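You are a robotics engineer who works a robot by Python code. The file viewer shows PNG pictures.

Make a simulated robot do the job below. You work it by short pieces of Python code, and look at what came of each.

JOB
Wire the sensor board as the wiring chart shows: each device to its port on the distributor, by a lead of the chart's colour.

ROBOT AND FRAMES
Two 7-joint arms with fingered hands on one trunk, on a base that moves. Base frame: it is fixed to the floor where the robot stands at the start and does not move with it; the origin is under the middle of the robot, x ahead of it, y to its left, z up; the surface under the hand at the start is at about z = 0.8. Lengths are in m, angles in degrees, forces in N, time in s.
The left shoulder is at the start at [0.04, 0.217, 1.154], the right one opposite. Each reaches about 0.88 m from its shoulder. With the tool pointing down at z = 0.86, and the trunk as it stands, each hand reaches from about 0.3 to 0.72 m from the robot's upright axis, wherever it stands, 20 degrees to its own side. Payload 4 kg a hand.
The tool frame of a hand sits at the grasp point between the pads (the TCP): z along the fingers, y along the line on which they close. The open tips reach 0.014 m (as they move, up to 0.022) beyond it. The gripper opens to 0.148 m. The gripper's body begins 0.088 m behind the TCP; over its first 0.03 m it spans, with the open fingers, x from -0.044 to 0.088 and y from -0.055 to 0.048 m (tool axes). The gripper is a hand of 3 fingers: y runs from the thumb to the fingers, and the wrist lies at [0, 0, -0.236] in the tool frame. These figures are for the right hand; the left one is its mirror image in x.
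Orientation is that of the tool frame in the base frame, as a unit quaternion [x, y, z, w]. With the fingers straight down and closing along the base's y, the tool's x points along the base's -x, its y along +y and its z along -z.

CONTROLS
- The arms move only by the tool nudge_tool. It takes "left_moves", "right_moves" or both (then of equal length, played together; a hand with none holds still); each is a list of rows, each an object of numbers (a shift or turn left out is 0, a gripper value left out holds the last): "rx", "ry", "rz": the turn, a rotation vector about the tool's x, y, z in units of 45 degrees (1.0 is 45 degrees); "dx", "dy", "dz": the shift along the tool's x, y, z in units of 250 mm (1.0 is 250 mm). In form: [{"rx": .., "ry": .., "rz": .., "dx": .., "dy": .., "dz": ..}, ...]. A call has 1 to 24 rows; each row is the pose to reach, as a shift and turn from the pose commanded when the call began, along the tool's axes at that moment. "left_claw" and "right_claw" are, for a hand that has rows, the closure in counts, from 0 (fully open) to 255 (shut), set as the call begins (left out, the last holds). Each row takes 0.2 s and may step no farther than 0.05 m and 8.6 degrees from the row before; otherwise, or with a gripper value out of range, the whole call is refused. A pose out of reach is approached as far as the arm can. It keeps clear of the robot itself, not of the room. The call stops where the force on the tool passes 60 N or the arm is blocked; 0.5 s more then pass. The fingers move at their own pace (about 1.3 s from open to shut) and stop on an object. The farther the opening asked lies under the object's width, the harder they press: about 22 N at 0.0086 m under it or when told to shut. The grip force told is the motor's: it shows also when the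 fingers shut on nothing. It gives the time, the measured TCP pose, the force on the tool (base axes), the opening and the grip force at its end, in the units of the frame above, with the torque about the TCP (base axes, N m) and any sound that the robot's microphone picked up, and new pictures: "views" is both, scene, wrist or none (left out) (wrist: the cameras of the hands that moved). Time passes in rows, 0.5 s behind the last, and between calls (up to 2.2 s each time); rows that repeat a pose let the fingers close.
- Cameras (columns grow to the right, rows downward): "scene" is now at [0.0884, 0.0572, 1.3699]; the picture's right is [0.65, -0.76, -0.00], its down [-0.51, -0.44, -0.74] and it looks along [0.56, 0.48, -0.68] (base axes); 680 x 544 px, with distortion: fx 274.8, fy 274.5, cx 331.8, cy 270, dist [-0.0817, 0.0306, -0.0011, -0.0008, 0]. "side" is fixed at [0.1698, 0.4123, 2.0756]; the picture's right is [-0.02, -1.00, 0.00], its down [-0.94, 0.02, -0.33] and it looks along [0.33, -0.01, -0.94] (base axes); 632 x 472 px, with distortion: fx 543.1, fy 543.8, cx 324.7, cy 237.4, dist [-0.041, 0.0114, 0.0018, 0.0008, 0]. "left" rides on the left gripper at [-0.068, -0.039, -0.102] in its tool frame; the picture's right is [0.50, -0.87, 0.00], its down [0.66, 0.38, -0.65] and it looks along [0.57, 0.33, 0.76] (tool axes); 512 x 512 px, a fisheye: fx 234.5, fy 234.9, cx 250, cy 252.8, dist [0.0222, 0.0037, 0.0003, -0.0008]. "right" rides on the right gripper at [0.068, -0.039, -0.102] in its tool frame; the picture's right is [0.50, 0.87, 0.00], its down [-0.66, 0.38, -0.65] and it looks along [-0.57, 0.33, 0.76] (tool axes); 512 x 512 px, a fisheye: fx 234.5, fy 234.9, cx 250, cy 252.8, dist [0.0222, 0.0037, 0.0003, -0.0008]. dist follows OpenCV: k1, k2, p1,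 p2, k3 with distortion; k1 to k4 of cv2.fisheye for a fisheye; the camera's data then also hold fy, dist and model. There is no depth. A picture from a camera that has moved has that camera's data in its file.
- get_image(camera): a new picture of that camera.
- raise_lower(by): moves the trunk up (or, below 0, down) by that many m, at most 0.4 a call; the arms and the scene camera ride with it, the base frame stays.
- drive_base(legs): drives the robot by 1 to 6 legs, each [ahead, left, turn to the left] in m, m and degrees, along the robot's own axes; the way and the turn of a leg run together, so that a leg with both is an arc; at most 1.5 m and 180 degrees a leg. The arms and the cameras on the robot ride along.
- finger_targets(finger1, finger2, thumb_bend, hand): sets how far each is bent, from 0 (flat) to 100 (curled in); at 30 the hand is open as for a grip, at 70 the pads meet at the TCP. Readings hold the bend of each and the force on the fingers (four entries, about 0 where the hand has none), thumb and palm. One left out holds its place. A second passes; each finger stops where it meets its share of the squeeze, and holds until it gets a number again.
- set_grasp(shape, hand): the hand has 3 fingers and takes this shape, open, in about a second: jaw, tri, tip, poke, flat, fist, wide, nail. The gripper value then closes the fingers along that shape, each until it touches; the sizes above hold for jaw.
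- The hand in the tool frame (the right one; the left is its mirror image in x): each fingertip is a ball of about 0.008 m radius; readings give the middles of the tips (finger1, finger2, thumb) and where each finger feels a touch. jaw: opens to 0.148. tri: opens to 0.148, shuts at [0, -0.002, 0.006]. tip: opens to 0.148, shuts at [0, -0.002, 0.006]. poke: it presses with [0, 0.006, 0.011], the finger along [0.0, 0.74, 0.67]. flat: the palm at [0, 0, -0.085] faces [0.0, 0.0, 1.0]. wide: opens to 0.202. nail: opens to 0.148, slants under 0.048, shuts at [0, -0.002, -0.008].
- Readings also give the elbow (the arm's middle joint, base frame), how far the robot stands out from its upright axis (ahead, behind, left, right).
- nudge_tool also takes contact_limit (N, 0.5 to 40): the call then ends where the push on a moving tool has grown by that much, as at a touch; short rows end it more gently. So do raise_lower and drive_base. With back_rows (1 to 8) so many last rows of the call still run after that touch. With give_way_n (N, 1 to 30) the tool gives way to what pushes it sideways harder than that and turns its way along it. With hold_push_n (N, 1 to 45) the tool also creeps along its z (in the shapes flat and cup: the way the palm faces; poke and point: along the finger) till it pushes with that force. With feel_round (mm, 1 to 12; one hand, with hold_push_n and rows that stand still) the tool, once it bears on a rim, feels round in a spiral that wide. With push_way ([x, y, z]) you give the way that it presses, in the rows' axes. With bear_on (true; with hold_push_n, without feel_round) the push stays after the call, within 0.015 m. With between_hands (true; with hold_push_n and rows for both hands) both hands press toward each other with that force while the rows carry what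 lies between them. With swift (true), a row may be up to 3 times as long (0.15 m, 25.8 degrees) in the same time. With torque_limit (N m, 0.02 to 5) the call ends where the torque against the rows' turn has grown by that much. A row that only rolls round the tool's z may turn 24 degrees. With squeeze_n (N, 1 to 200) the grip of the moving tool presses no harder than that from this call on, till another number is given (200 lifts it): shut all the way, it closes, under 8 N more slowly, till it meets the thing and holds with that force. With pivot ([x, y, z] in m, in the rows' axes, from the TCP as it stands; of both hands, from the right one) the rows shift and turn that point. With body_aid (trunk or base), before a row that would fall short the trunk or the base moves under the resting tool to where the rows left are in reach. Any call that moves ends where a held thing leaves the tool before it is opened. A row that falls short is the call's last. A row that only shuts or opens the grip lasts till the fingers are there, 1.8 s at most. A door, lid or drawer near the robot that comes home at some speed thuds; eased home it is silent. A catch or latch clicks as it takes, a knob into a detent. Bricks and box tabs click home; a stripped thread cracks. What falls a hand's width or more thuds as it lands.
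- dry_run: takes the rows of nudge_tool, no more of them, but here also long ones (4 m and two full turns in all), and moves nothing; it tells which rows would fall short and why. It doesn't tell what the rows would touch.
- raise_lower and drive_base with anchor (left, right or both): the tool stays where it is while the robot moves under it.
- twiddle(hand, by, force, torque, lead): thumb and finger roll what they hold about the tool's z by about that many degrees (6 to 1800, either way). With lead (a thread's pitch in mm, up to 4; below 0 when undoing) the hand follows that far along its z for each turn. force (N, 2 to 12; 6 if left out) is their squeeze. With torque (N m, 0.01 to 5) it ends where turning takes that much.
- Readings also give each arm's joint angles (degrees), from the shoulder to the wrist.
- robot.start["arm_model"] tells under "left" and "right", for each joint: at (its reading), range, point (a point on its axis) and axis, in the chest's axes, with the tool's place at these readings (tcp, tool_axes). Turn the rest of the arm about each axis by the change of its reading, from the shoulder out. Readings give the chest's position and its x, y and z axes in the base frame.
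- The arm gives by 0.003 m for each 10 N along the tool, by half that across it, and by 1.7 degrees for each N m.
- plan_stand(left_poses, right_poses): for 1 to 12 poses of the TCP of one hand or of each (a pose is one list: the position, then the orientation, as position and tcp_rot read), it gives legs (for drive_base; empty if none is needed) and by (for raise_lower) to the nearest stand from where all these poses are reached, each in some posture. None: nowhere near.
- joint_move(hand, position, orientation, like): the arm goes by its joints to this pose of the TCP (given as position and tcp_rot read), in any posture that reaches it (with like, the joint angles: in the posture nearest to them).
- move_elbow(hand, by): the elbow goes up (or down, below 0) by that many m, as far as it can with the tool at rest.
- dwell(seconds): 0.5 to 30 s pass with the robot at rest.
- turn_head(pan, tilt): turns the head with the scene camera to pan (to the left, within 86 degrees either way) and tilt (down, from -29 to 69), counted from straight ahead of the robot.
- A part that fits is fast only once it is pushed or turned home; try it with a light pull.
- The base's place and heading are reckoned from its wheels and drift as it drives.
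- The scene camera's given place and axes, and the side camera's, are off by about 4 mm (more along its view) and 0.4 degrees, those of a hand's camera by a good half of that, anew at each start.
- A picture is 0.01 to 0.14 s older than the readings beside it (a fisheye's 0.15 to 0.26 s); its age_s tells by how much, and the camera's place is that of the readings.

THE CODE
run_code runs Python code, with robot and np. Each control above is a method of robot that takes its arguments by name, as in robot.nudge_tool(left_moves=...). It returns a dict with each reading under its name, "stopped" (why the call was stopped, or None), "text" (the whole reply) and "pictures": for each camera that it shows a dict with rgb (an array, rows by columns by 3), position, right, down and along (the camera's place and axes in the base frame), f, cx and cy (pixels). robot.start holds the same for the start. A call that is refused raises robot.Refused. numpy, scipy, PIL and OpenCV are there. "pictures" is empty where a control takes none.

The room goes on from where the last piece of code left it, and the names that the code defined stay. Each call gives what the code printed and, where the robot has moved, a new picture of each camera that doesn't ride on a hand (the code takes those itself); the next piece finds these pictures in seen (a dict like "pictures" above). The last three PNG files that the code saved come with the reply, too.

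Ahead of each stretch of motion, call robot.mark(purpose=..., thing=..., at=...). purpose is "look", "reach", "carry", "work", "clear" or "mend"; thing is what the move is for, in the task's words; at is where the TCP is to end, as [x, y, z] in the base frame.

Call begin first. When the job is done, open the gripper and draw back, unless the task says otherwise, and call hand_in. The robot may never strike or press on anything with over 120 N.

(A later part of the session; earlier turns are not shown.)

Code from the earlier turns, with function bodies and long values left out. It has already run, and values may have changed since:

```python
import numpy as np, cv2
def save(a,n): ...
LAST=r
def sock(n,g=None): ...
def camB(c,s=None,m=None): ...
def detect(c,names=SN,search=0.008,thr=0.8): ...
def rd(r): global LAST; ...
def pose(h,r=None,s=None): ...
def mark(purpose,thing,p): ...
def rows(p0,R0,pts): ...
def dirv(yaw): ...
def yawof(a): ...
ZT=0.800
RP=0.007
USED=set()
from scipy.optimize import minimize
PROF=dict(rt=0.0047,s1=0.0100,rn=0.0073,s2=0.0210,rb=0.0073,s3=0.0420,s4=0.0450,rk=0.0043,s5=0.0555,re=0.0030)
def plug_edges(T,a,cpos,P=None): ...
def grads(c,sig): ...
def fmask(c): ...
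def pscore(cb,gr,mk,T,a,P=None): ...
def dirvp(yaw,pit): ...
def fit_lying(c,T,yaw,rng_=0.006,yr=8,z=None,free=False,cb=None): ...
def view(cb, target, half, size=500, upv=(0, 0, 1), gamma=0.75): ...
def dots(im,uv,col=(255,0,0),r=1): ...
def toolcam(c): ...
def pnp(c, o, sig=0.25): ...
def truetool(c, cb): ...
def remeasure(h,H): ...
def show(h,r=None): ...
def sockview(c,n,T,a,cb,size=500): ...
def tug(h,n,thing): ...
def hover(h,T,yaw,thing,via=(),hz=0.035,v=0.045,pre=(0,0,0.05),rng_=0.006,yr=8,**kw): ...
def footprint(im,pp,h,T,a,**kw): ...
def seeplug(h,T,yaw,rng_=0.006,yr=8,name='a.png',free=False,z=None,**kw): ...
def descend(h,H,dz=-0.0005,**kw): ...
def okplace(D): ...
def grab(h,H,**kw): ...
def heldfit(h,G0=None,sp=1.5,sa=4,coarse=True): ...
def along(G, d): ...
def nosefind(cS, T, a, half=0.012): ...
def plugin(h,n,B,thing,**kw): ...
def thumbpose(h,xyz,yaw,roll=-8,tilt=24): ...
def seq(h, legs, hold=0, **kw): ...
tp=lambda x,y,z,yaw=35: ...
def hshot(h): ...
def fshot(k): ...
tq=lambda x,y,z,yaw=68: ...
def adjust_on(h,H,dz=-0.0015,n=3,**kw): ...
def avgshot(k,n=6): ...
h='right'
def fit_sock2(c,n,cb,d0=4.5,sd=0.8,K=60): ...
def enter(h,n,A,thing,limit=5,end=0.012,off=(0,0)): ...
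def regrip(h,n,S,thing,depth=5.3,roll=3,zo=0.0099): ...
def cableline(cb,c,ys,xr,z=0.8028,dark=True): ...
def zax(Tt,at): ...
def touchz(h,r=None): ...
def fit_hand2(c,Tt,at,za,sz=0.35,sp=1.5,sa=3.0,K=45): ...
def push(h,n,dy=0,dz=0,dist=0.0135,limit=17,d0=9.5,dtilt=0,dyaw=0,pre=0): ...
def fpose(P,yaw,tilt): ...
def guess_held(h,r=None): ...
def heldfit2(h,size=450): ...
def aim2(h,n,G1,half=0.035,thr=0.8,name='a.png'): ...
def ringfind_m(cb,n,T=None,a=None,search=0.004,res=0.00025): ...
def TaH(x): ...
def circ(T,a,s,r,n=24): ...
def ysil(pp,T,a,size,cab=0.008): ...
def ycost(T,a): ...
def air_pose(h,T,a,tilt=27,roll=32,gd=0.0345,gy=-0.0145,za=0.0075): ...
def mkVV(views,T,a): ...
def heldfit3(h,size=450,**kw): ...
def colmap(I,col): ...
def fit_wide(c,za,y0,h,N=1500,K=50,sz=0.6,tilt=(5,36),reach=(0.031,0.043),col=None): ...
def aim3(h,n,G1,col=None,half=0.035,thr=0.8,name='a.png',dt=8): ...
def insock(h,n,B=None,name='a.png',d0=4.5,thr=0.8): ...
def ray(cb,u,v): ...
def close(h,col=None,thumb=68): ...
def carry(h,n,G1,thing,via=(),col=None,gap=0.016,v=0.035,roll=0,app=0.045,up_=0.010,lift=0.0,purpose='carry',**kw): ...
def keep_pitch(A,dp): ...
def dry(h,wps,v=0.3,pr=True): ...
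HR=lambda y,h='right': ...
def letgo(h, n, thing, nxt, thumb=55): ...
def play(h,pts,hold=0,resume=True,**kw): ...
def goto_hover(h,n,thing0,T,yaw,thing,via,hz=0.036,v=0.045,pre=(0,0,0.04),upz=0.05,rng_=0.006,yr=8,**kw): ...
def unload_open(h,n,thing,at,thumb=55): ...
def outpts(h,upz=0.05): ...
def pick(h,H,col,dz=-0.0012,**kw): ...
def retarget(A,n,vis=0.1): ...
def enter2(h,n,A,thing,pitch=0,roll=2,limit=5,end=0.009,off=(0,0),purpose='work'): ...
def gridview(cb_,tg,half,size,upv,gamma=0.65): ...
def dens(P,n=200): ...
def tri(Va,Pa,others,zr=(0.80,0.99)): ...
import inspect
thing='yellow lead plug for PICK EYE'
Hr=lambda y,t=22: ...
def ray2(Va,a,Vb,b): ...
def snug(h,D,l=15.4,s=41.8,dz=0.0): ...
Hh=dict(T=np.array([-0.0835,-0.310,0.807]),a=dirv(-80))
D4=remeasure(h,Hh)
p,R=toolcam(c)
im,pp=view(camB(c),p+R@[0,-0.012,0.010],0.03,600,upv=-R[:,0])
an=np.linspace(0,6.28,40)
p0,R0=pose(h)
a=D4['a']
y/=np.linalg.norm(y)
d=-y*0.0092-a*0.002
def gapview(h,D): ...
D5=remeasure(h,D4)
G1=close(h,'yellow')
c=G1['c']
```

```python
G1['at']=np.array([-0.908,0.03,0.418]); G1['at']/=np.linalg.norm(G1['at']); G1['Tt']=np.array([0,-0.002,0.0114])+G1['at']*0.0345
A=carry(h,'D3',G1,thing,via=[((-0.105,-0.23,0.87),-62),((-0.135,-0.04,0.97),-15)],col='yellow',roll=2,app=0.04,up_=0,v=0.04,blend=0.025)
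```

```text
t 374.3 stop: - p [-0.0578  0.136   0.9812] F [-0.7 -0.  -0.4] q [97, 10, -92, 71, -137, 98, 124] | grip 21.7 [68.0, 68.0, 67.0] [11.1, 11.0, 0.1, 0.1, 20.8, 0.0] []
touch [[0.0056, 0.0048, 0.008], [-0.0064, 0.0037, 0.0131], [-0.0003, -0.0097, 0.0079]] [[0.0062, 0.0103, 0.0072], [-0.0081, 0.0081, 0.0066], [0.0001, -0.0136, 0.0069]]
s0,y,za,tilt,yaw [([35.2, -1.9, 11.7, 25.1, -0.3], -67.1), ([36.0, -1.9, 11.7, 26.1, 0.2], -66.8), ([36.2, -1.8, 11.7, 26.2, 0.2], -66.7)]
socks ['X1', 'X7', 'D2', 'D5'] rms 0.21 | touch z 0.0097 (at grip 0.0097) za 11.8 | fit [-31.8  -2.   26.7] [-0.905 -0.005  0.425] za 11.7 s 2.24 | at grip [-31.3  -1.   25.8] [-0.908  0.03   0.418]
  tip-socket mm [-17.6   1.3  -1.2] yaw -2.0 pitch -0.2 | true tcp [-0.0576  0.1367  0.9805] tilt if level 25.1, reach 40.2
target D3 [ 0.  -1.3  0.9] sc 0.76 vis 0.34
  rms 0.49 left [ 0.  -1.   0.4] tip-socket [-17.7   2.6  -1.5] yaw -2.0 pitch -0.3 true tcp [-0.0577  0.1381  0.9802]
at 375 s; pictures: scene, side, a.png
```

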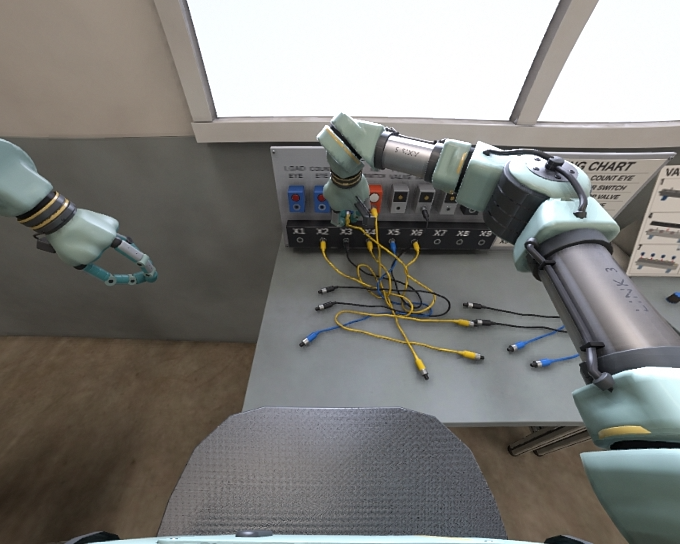

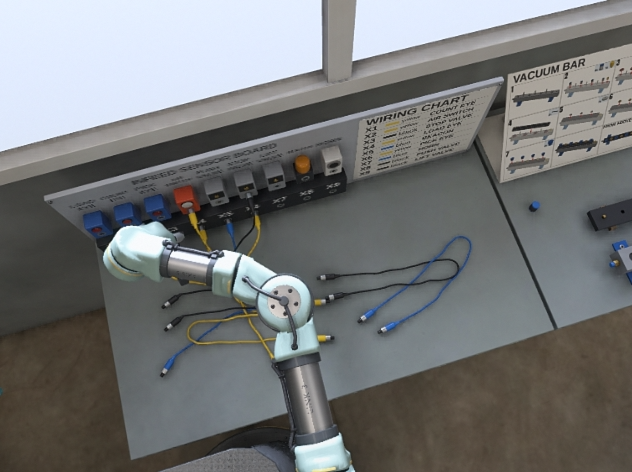

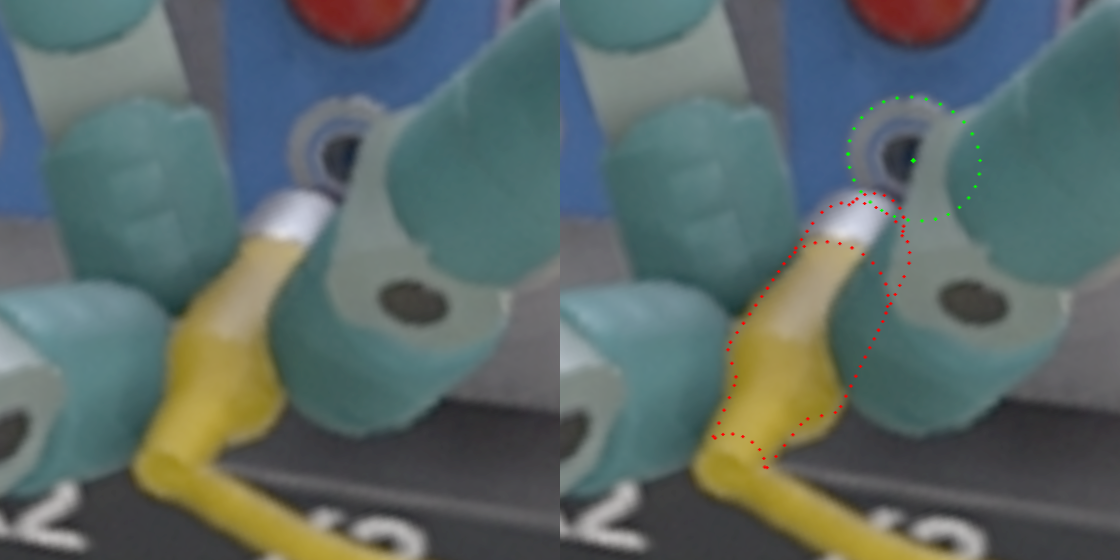

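```python
def ringcheck(A,n,half=0.014,size=560):
    cb=A['cb']; e=truetool(A['c'],cb)[0]-A['p']; ims=[]; an=np.linspace(0,6.28,40)
    for ee in (np.zeros(3),e):
        im,pp=view(cb,sock(n),half,size,gamma=0.6)
        for r_ in (0.010,0.0068,0.0045): dots(im,pp(sock(n)+ee+r_*np.c_[0*an,np.cos(an),np.sin(an)]),(0,255,0))
        ims.append(im)
    print('residual',np.round(e*1000,1)); return np.hstack(ims)
im=ringcheck(A,'D3')
B_=dict(A); im2=ringcheck(dict(A,p=truetool(A['c'],A['cb'])[0]),'D2')
save(np.vstack([im,im2]),'a.png')
```

```text
residual [ 0.  -1.   0.4]
residual [0. 0. 0.]
at 375 s; pictures: a.png
```

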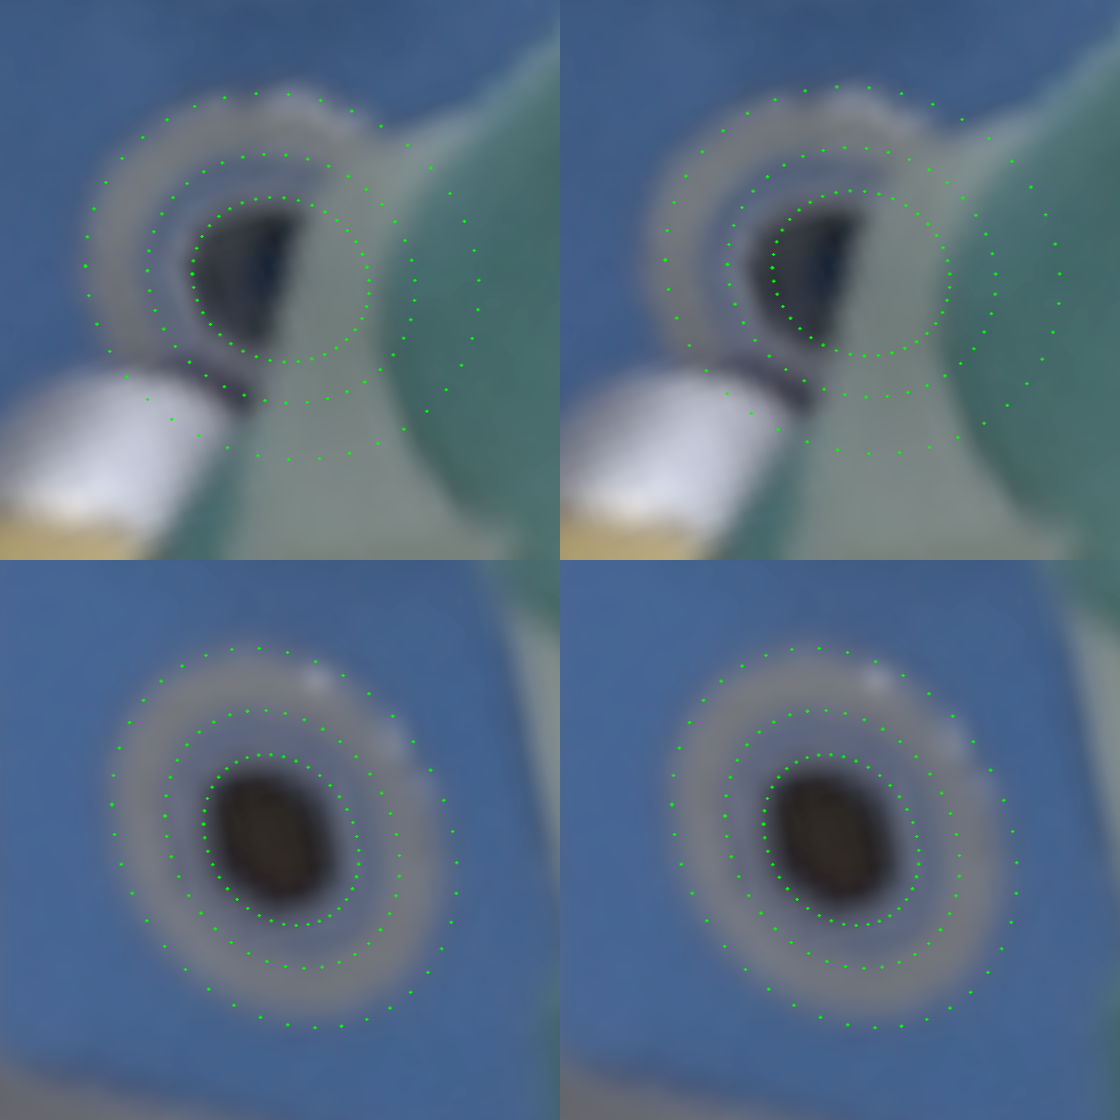

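```python
e=np.array([-0.0176,0.0013,-0.0012])+sock('D3')-A['T']; A=dict(A,p=A['p']+e,T=A['T']+e)
S=enter(h,'D3',keep_pitch(A,2),thing)
```

```text
t 377.5 stop: stopped in row 12 (right hand): the force on the tool changed by as much as p [-0.037   0.1327  0.9788] F [-3.   0.  -0.7] q [96, 10, -92, 67, -137, 94, 121] | grip 22.6 [68.0, 68.0, 67.0] [11.4, 12.1, 0.1, 0.1, 22.0, 0.0] []
['X1', 'D2'] true tcp [-0.0374  0.1324  0.9778] read [-0.037   0.1327  0.9788]
 by the hold: tip-socket [ 3.1 -1.6 -2.6] yaw 0.1 pitch 1.7
 with depth prior [([4.6, -1.0, 9.9, -1.0, -0.3], -121.3), ([4.6, -1.0, 9.9, -1.0, -0.3], -121.3)]
 in hand [-34.5  -1.6  24.6] [-0.956 -0.029  0.292] [[0.0056, 0.0052, 0.0077], [-0.0064, 0.0037, 0.0135], [0.0002, -0.0103, 0.0082]]
at 378 s; pictures: scene, side, a.png
```

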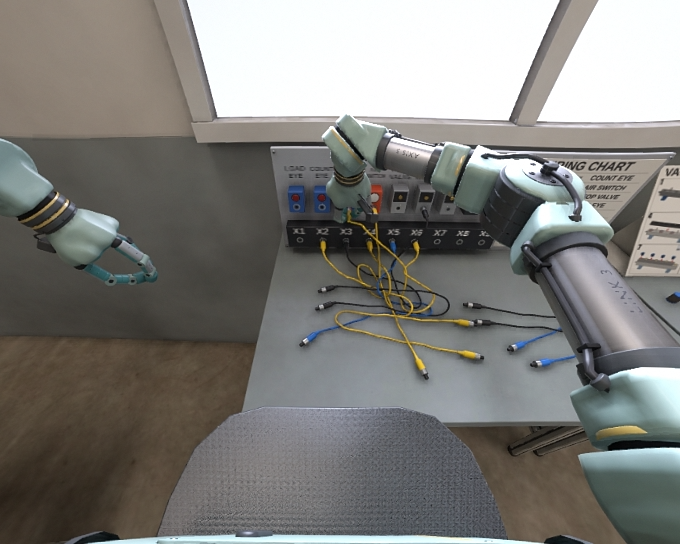

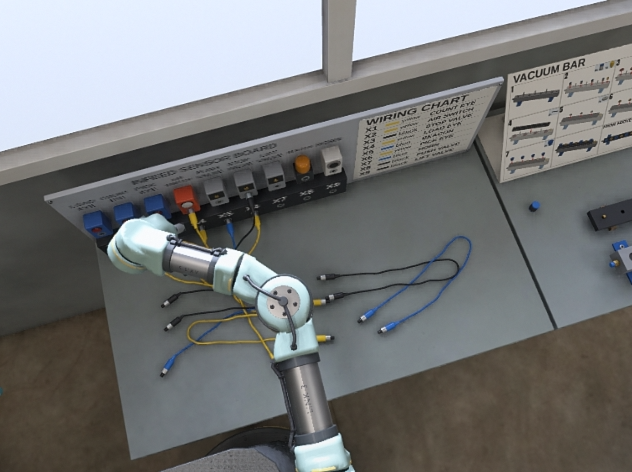

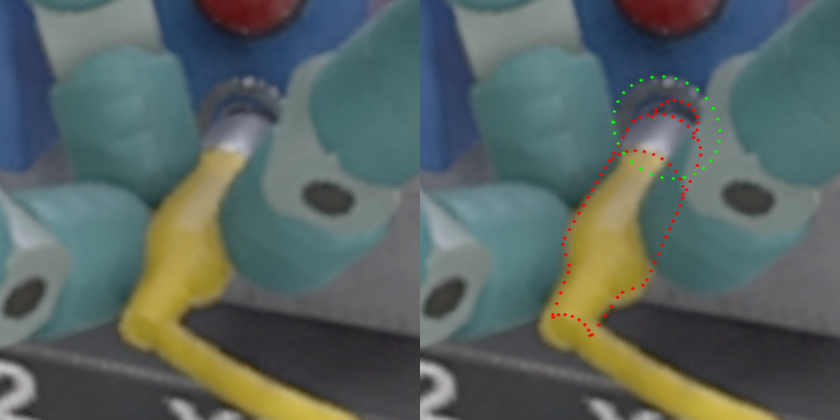

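```python
c=S['c']
o={k:f for k,f in detect(c,search=0.005,thr=0.6).items() if k not in USED and k!='D3'}; print({k:round(f['sc'],2) for k,f in o.items()})
cb,d,rms=pnp(c,o); print(truetool(c,cb)[0],rms)
p,R=toolcam(c); pA,RA=toolcam(A['c'])
im1,pp=view(camB(c),p+R@[-0.015,-0.002,0.018],0.035,600,upv=-R[:,2],gamma=0.6); im0,_=view(camB(A['c']),pA+RA@[-0.015,-0.002,0.018],0.035,600,upv=-RA[:,2],gamma=0.6)
save(np.hstack([im0,im1]),'a.png')
cs=avgshot('scene',6); cd=avgshot('side',6)
save(np.hstack([cv2.resize(c['rgb'],(600,600)),view(camB(cs),sock('D3')-[0.02,0,0],0.05,600)[0]]),'b.png')
```

```text
{'X1': 0.96, 'D2': 0.84, 'D5': 0.78}
[-0.0368  0.1327  0.978 ] 0.20108289097621096
at 378 s; pictures: a.png, b.png
```

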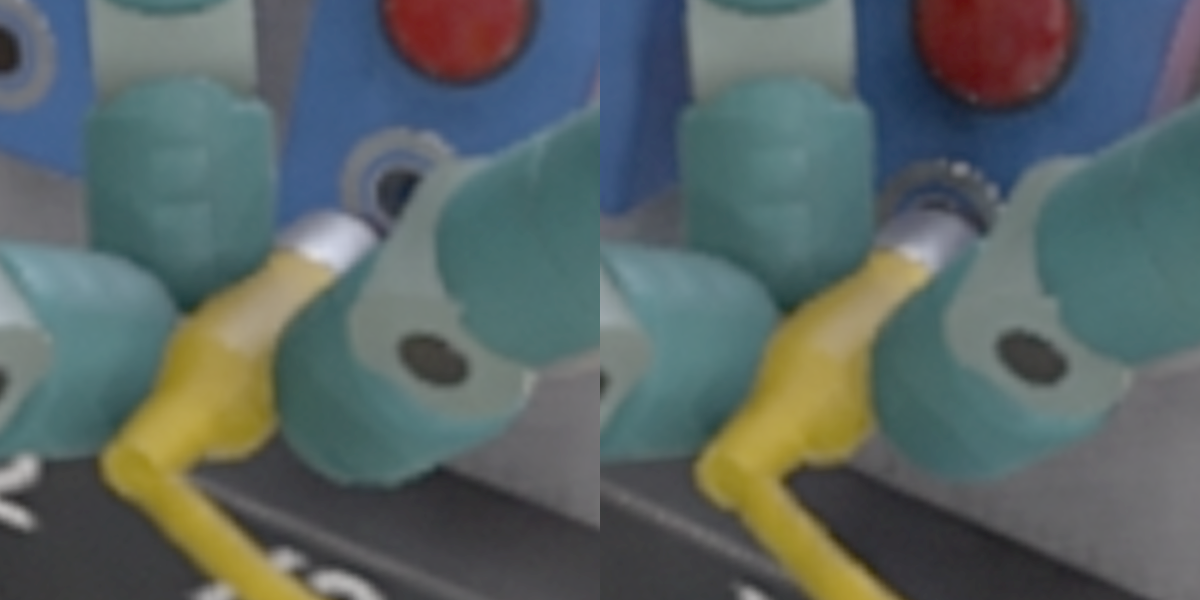

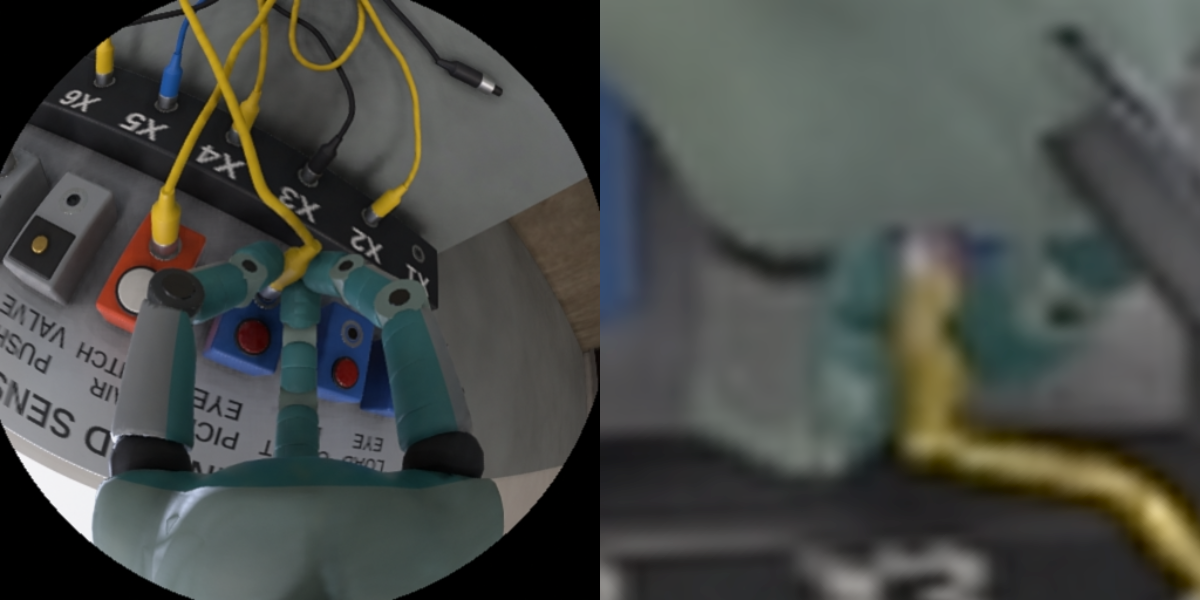

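```python
S=push(h,'D3',dy=0.0005,dz=0.003,dtilt=-3.5,dist=0.015,pre=2,limit=21); print(S['snap'])
```

```text
tilt to 23.355929024709276
t 380.5 stop: stopped in row 12 (right hand): the force on the tool changed by as much as p [-0.0312  0.1341  0.9804] F [-7.6 -1.2  1.6] q [96, 6, -91, 59, -133, 96, 114] | grip 22.3 [66.0, 69.0, 67.0] [10.6, 10.5, 0.0, 0.0, 22.8, 0.1] []
['X1', 'D2'] true tcp [-0.0331  0.1341  0.9809] read [-0.0312  0.1341  0.9804]
 with depth prior [([5.3, -7.0, 15.7, -0.0, -0.4], -108.5), ([5.3, -7.0, 15.4, -0.0, -0.3], -108.4)]
 in hand [-31.8  -2.7  23. ] [-0.984 -0.13   0.125] [[0.0105, 0.0067, 0.0078], [-0.0052, 0.0039, 0.0142], [0.0016, -0.0073, 0.0069]]
False
at 381 s; pictures: scene, side, a.png
```

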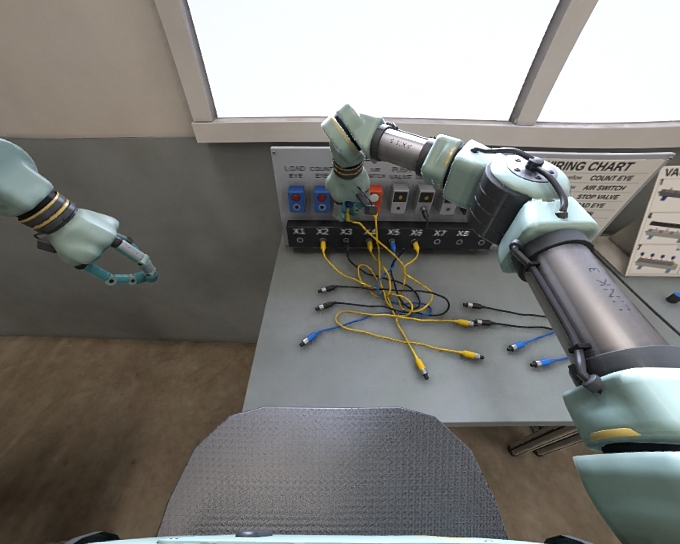

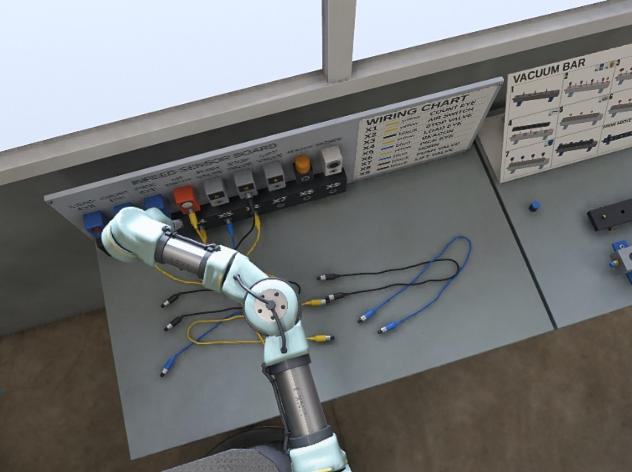

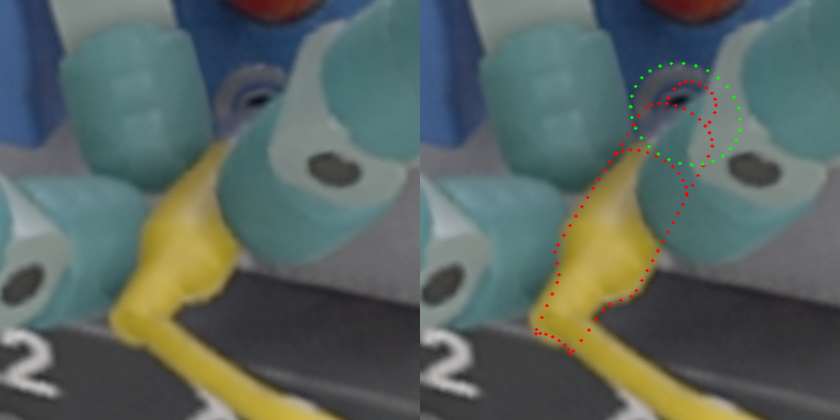

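```python
c2=S['c']; p,R=toolcam(c2); print(LAST[h+'_fingertips'],LAST[h+'_force'],LAST[h+'_torque'])
im1,pp=view(camB(c2),p+R@[-0.015,-0.002,0.018],0.035,600,upv=-R[:,2],gamma=0.6); pc,Rc=toolcam(c); im0,_=view(camB(c),pc+Rc@[-0.015,-0.002,0.018],0.035,600,upv=-Rc[:,2],gamma=0.6)
save(np.hstack([im0,im1]),'a.png')
ca=avgshot(h,5); im3,pp=view(camB(ca),sock('D3')+[-0.004,0,0],0.018,600,gamma=0.5)
cs=avgshot('scene',8); cl=avgshot('left',5)
save(np.hstack([im3,view(camB(cs),sock('D3')-[0.02,0,0],0.045,600)[0]]),'b.png')
save(np.hstack([cl['rgb'],view(camB(cl),sock('D3')-[0.02,0,0],0.06,512)[0]]),'c.png')
```

```text
[[0.0101, 0.0103, 0.0083], [-0.0045, 0.0087, 0.006], [0.0004, -0.0119, 0.005]] [-7.0, -3.2, 1.6] [-0.02, 0.0, -0.1]
at 381 s; pictures: a.png, b.png, c.png
```

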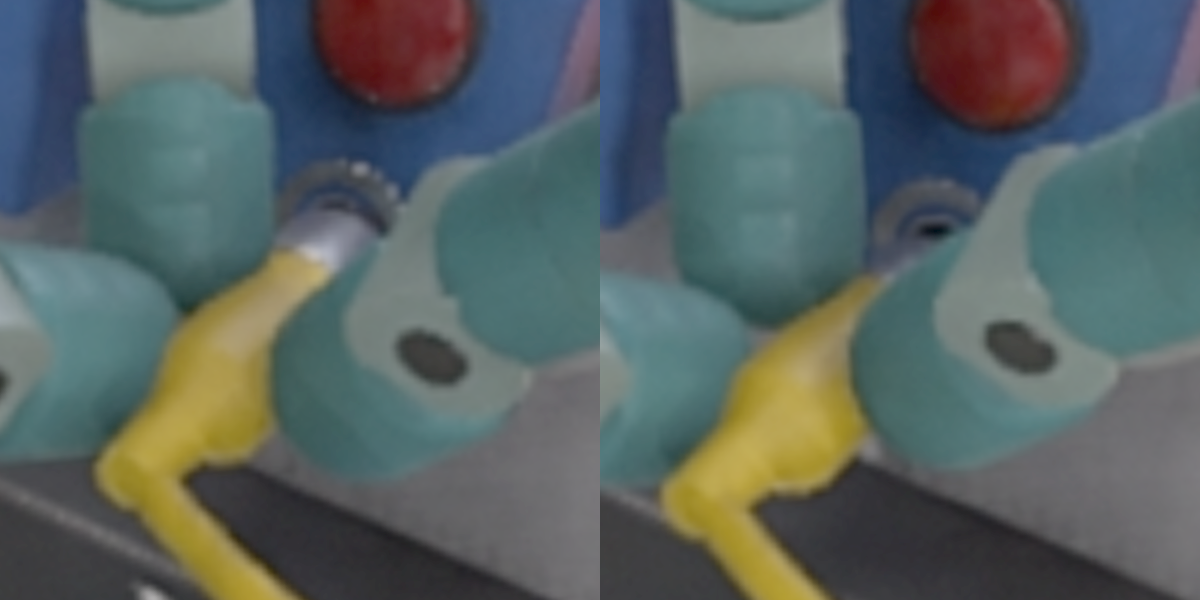

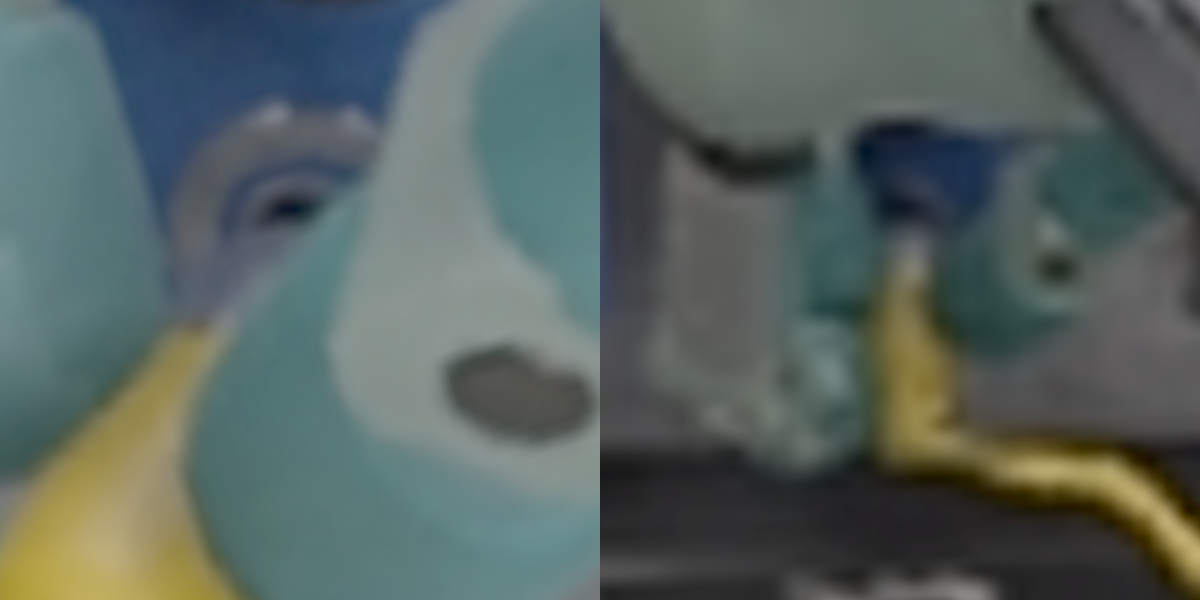

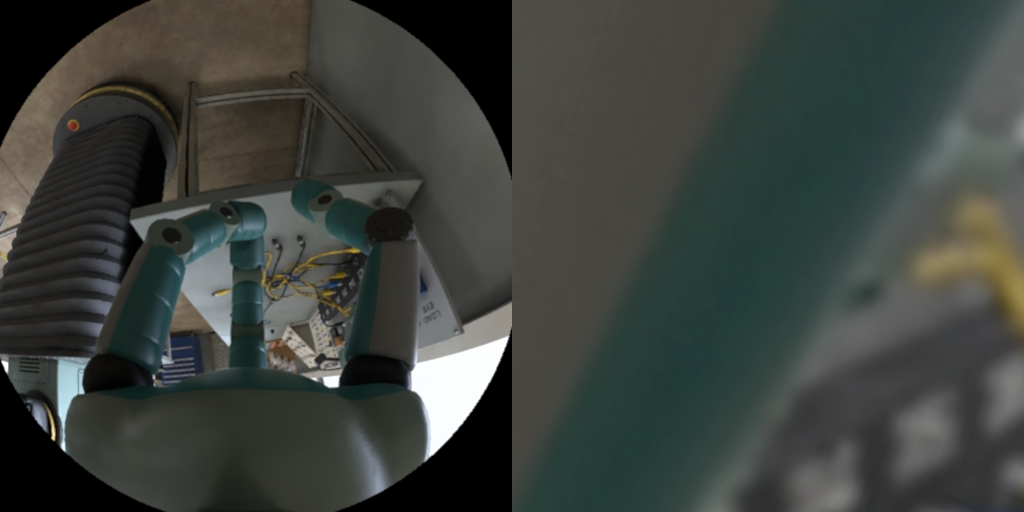

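```python
def fit_rim(c,n,cb,d0=0.0,K=60,col='yellow',size=500):
    mk=fmask(c); g=grads(c,0.9); g2=grads(c,1.5)
    im,pp=view(cb,sock(n)-[0.028,0,0],0.03,120,gamma=1); cm=colmap(im,col) if col else None; I=im.astype(np.float32)
    fm=(I[...,1]-I[...,0]>0.09*I[...,1]+1.5)&(I[...,2]<1.2*I[...,1])&(I[...,2]>0.8*I[...,1])
    W_=(cv2.dilate((ysil(pp,sock(n),np.array([1.,0,0]),120,0.001)>0.1).astype(np.uint8),np.ones((25,25),np.uint8))>0)&~(cv2.dilate(fm.astype(np.uint8),np.ones((3,3),np.uint8))>0)
    def Ta(x): return sock(n)+np.array([d0,x[2],x[3]])*0.001,dirvp(x[0]*2,x[1]*2)
    def ob(x,g):
        T,a=Ta(x); v=-K*pscore(cb,g,mk,T,a)
        if col: v+=0.12*np.sum((ysil(pp,T,a,120)-cm)[W_]**2)
        return v
    r_=np.random.default_rng(0); X=np.c_[r_.normal(size=(700,2))*3,r_.normal(size=(700,2))*1.8]; X=X[np.argsort([ob(x,g2) for x in X])[:5]]
    res=[minimize(ob,x0,args=(g,),method='Nelder-Mead',options=dict(initial_simplex=np.vstack([x0,x0+0.6*np.eye(4)]),xatol=0.03,fatol=3e-3,maxfev=300)) for x0 in X]
    res.sort(key=lambda o:o.fun); print('d',d0,'yaw,pitch,y,z',[(np.round(o.x*[2,2,1,1],1).tolist(),round(float(o.fun),1)) for o in res[:3]])
    T,a=Ta(res[0].x); return T,a,sockview(c,n,T,a,cb,size)
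def pose_cb(c,n,thr=0.7):
    o={k:f for k,f in detect(c,search=0.005,thr=thr).items() if k not in USED and k!=n}; cb,d,rms=pnp(c,o); print(list(o),'rms %.2f'%rms,truetool(c,cb)[0]); return cb
ims=[]
for cc in (c,c2):
    cb=pose_cb(cc,'D3'); p,R=truetool(cc,cb)
    for d0 in (0,2,4):
        T,a,im=fit_rim(cc,'D3',cb,d0); print('   in hand',np.round(R.T@(T-p)*1000,1),np.round(R.T@a,3),'za %.1f'%(zax(R.T@(T-p),R.T@a)*1000))
        if d0==0: ims.append(im)
save(np.vstack(ims),'a.png')
```

```text
['X1', 'D2', 'D5'] rms 0.20 [-0.0368  0.1327  0.978 ]
d 0 yaw,pitch,y,z [([0.9, 2.2, -1.9, -0.3], -100.7), ([0.6, 0.9, -2.3, -0.9], -99.5), ([1.0, 0.8, -2.1, -0.8], -99.4)]
   in hand [-29.5  -2.8  23.2] [-0.909  0.007  0.416] za 9.6
d 2 yaw,pitch,y,z [([0.6, 3.1, -1.3, -1.1], -100.2), ([0.3, 2.2, -1.7, -1.4], -99.9), ([-1.4, 5.8, -1.1, -2.5], -99.7)]
   in hand [-31.   -2.2  24.8] [-0.916  0.001  0.402] za 11.2
d 4 yaw,pitch,y,z [([-1.5, 5.9, -0.7, -3.4], -101.0), ([-3.7, 14.5, -2.0, 2.2], -100.7), ([-1.6, 7.7, -0.6, -2.4], -100.4)]
   in hand [-31.7  -1.5  27.7] [-0.933 -0.038  0.358] za 15.5
['X1', 'D2', 'D5'] rms 0.15 [-0.0319  0.1349  0.9802]
d 0 yaw,pitch,y,z [([4.8, -13.3, 5.0, -12.1], -101.1), ([2.9, -11.3, 3.2, -9.9], -99.8), ([1.8, -10.7, 2.6, -9.5], -98.1)]
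   in hand [-21.2   2.6  32. ] [-0.807  0.086  0.584] za 16.6
d 2 yaw,pitch,y,z [([2.5, -10.0, 3.6, -10.3], -98.0), ([2.8, -10.5, 3.9, -10.9], -98.0), ([2.5, -10.1, 3.6, -10.4], -98.0)]
   in hand [-23.7   1.1  31.1] [-0.841  0.045  0.539] za 16.0
d 4 yaw,pitch,y,z [([1.2, -8.3, 3.9, -11.8], -93.5), ([-10.3, 10.9, -3.3, -0.1], -73.1), ([-6.9, 6.9, -0.8, -2.9], -71.6)]
   in hand [-25.    1.5  33.2] [-0.857  0.022  0.515] za 18.2
at 381 s; pictures: a.png
```

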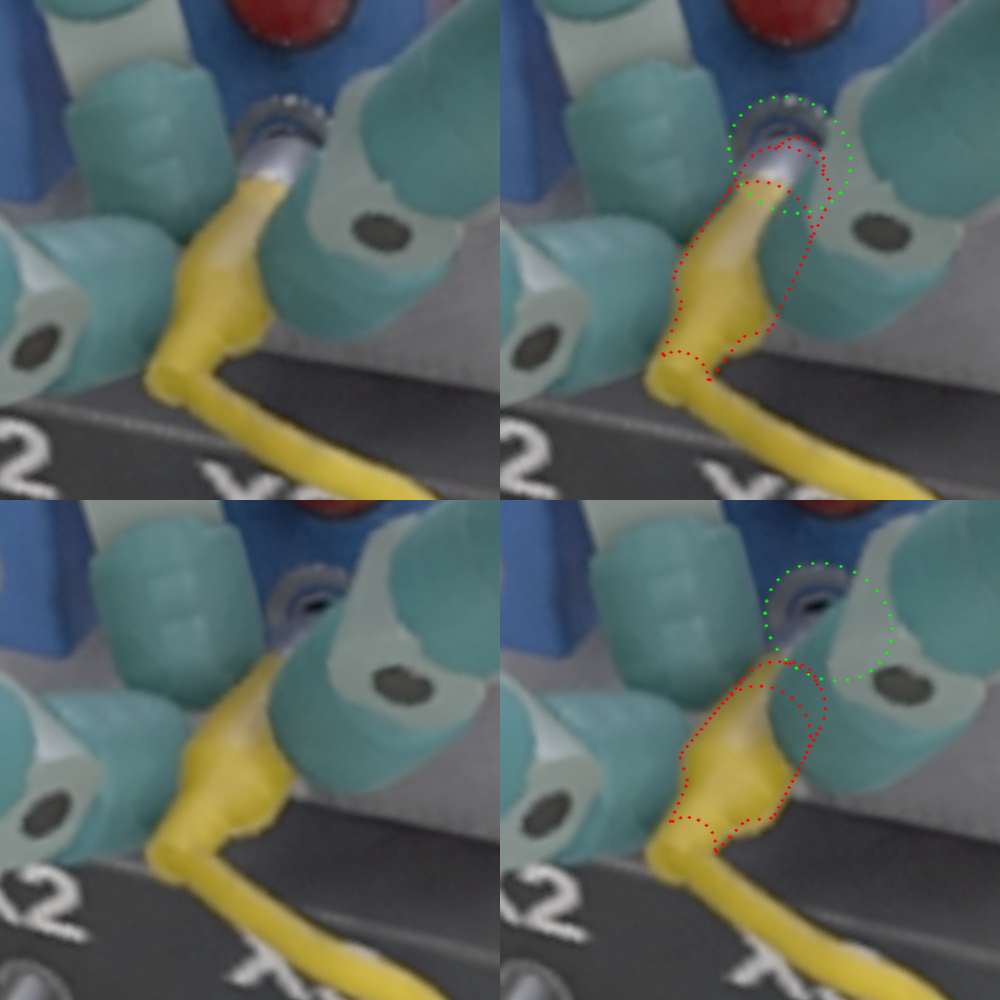

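```python
p0,R0=pose(h); mark('mend',thing,p0+[-0.009,0,0])
rd(robot.nudge_tool(right_moves=rows(p0,R0,[(p0+[-0.004,0.0005,0.0003],R0),(p0+[-0.009,0.001,0.0005],R0),(p0+[-0.009,0.001,0.0005],R0)]))); show(h)
print(LAST.get(h+'_touch'),LAST[h+'_fingertips'])
if not LAST['stopped']:
    A2=aim3(h,'D3',dict(G1,at=A['at']),'yellow',thr=0.7)
```

```text
t 381.8 stop: - p [-0.0376  0.1346  0.9814] F [ 0.1  0.3 -0.4] q [96, 8, -92, 63, -134, 96, 117] | grip 20.6 [66.0, 69.0, 67.0] [10.5, 10.2, 0.0, 0.0, 20.7, 0.1] []
[[0.0097, 0.0058, 0.0073], [-0.0056, 0.0031, 0.0141], [0.0013, -0.008, 0.0066]] [[0.0094, 0.0108, 0.0083], [-0.0045, 0.0087, 0.006], [0.0004, -0.0119, 0.005]]
s0,y,za,tilt,yaw [([23.1, -2.6, 11.8, 34.6, 3.7], -83.7), ([21.8, -2.6, 11.8, 35.6, 4.4], -83.2), ([22.3, -2.5, 11.8, 31.4, 2.3], -80.6)]
socks ['X1', 'D2', 'D5'] rms 0.19 | touch z 0.0093 (at grip 0.0097) za 11.6 | fit [-19.   -1.1  24.9] [-0.821  0.064  0.567] za 11.8 s 2.20 | at grip [-31.3  -1.   25.8] [-0.905 -0.005  0.425]
  tip-socket mm [-10.6   2.   -4.2] yaw 4.0 pitch -11.1 | true tcp [-0.038   0.1352  0.9819] tilt if level 34.5, reach 29.7
target D3 [ 0.  -0.1  1.2] sc 0.81 vis 0.24
  rms 0.19 left [0.  0.  0.1] tip-socket [-10.6   2.1  -4.3] yaw 4.0 pitch -11.1 true tcp [-0.038   0.1353  0.9818]
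at 382 s; pictures: scene, side, a.png
```

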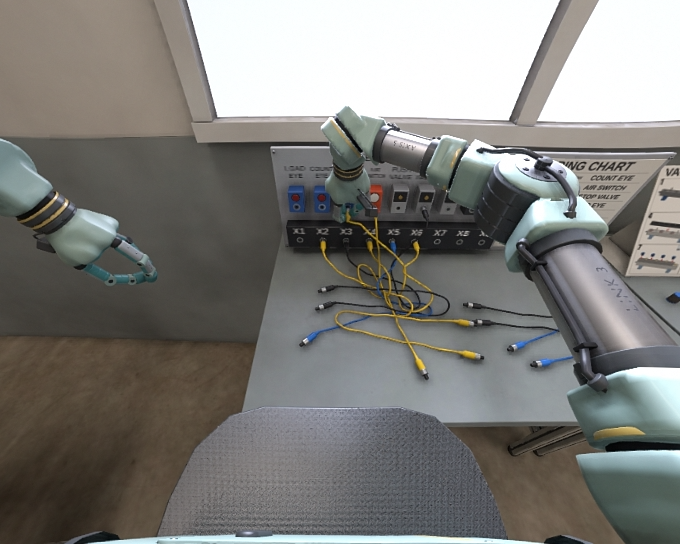

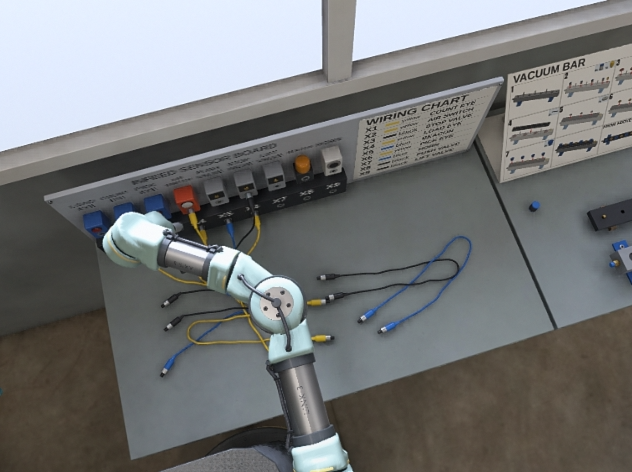

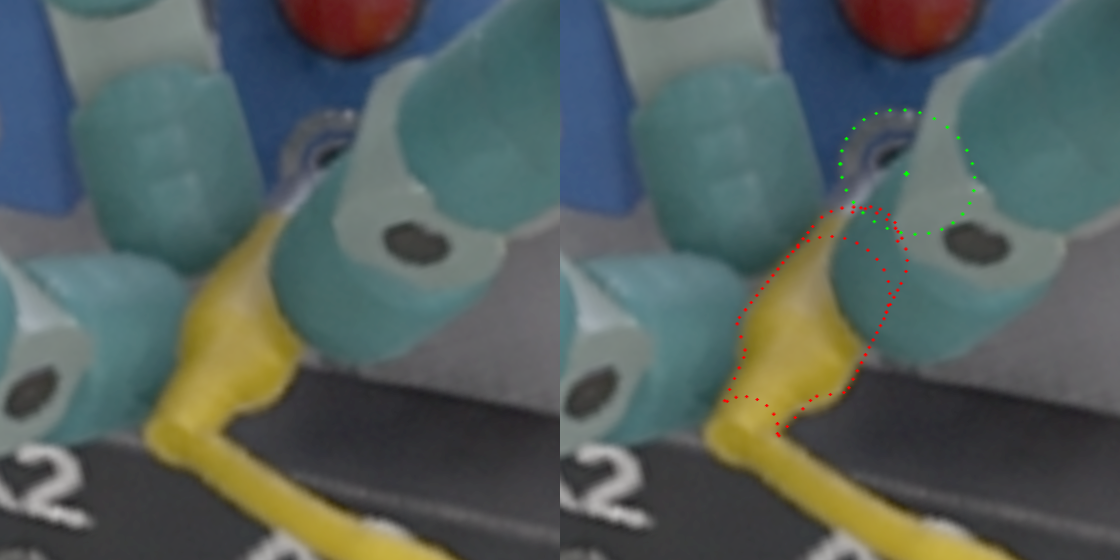

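```python
c3=A2['c']; ca=avgshot(h,6); c3=dict(c3,rgb=ca['rgb'])
p,R=toolcam(c3); V3=gridview(camB(c3),p+R@[-0.004,-0.002,0.014],0.03,800,-R[:,2],gamma=0.55)
p,R=toolcam(c); V1=gridview(camB(c),p+R@[-0.004,-0.002,0.014],0.03,800,-R[:,2],gamma=0.55)
save(np.hstack([V1[0],V3[0]]),'a.png')
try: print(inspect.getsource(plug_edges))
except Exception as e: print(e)
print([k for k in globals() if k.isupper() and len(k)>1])
```

```text
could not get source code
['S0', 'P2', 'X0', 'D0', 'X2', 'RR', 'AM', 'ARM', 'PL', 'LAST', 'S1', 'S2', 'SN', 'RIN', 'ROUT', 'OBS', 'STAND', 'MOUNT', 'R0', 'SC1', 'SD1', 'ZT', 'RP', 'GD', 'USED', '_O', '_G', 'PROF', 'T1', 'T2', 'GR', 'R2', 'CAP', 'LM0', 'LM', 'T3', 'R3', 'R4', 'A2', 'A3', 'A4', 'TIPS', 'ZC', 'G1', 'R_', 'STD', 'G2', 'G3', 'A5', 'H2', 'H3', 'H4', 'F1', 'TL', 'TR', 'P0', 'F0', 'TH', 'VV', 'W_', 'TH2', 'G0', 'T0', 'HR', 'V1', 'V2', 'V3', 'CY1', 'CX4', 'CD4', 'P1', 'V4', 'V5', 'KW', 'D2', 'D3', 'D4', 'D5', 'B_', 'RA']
at 382 s; pictures: a.png
```

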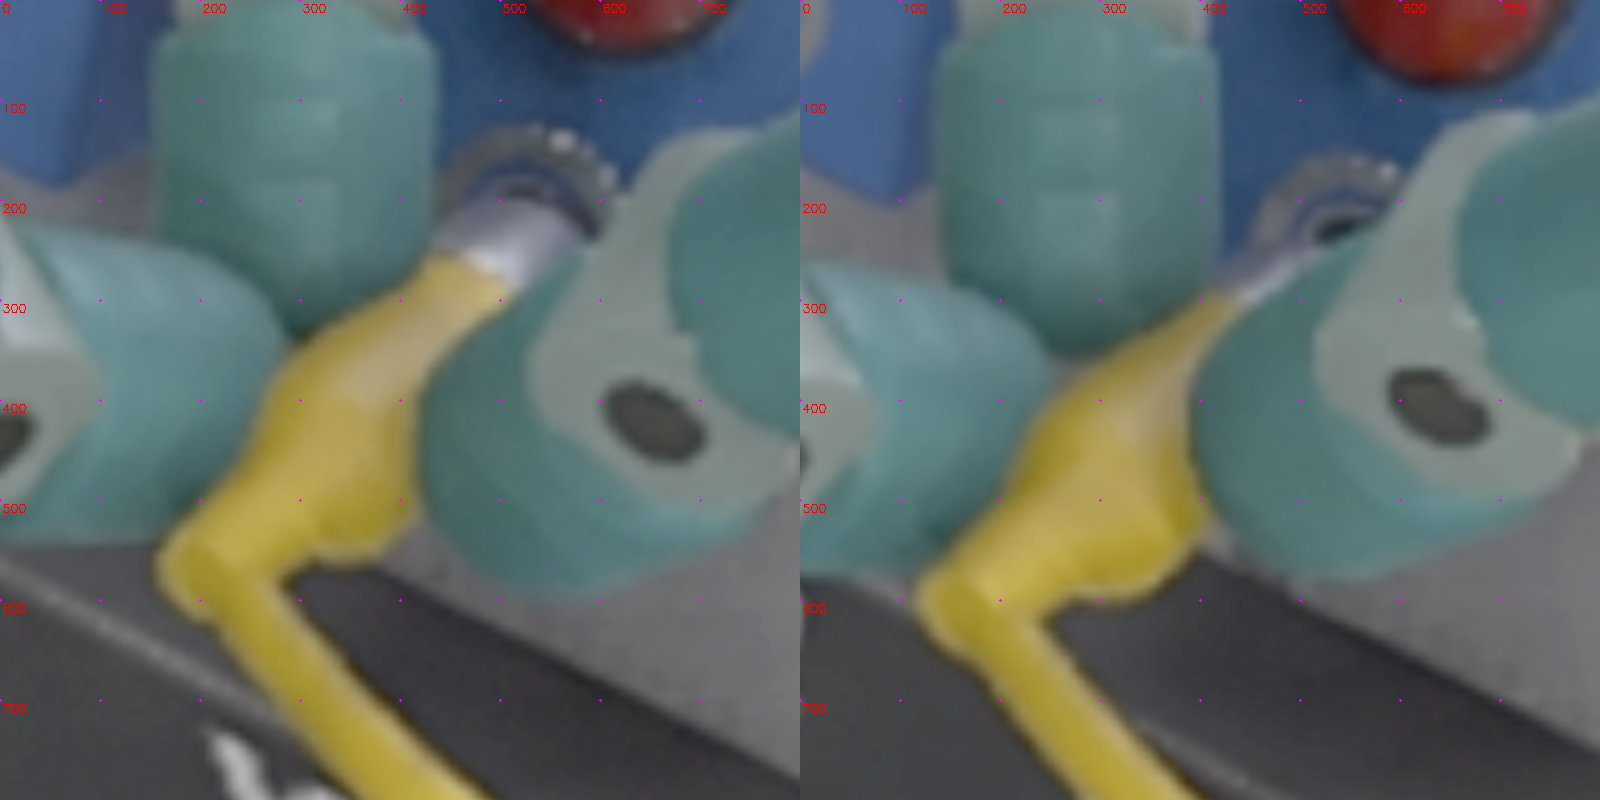

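```python
print(PROF)
def axis_s(V,uv,T,a):
    o,d=V[2](*uv); t=np.linalg.lstsq(np.c_[d,a],T-o,rcond=None)[0]; return t[1]*1000, np.linalg.norm(o+t[0]*d-(T-t[1]*a))*1000
def ringpts(T,a,s,r,n=60):
    e1=np.cross(a,[0,0,1.]); e1/=np.linalg.norm(e1); e2=np.cross(e1,a); an=np.linspace(0,2*np.pi,n); return T-a*s+r*(np.outer(np.cos(an),e1)+np.outer(np.sin(an),e2))
cc=D5['c']; p,R=toolcam(cc); T5,a5,_=fit_lying(cc,D5['T'],yawof(D5['a']),0.003,3,z=ZT+RP+0.5*(p[2]-0.8162))
V5_=gridview(camB(cc),p+R@[-0.004,-0.002,0.014],0.03,800,-R[:,2],gamma=0.55); im=V5_[0].copy()
for s_,r_ in [(0,0.004),(0.0095,0.0072),(0.021,0.007),(0.0415,0.007),(0.055,0.0033),(0.057,0.0033)]: dots(im,V5_[1](ringpts(T5,a5,s_,r_)))
print(R.T@(T5-p),R.T@a5)
save(np.hstack([V5_[0],im]),'a.png')
```

```text
{'rt': 0.0042, 's1': 0.0095, 'rn': 0.0069, 's2': 0.021, 'rb': 0.007, 's3': 0.0415, 's4': 0.045, 'rk': 0.0042, 's5': 0.0553, 're': 0.003}
[-0.0313 -0.0086  0.0248] [-0.9115  0.0511  0.4081]
at 382 s; pictures: a.png
```

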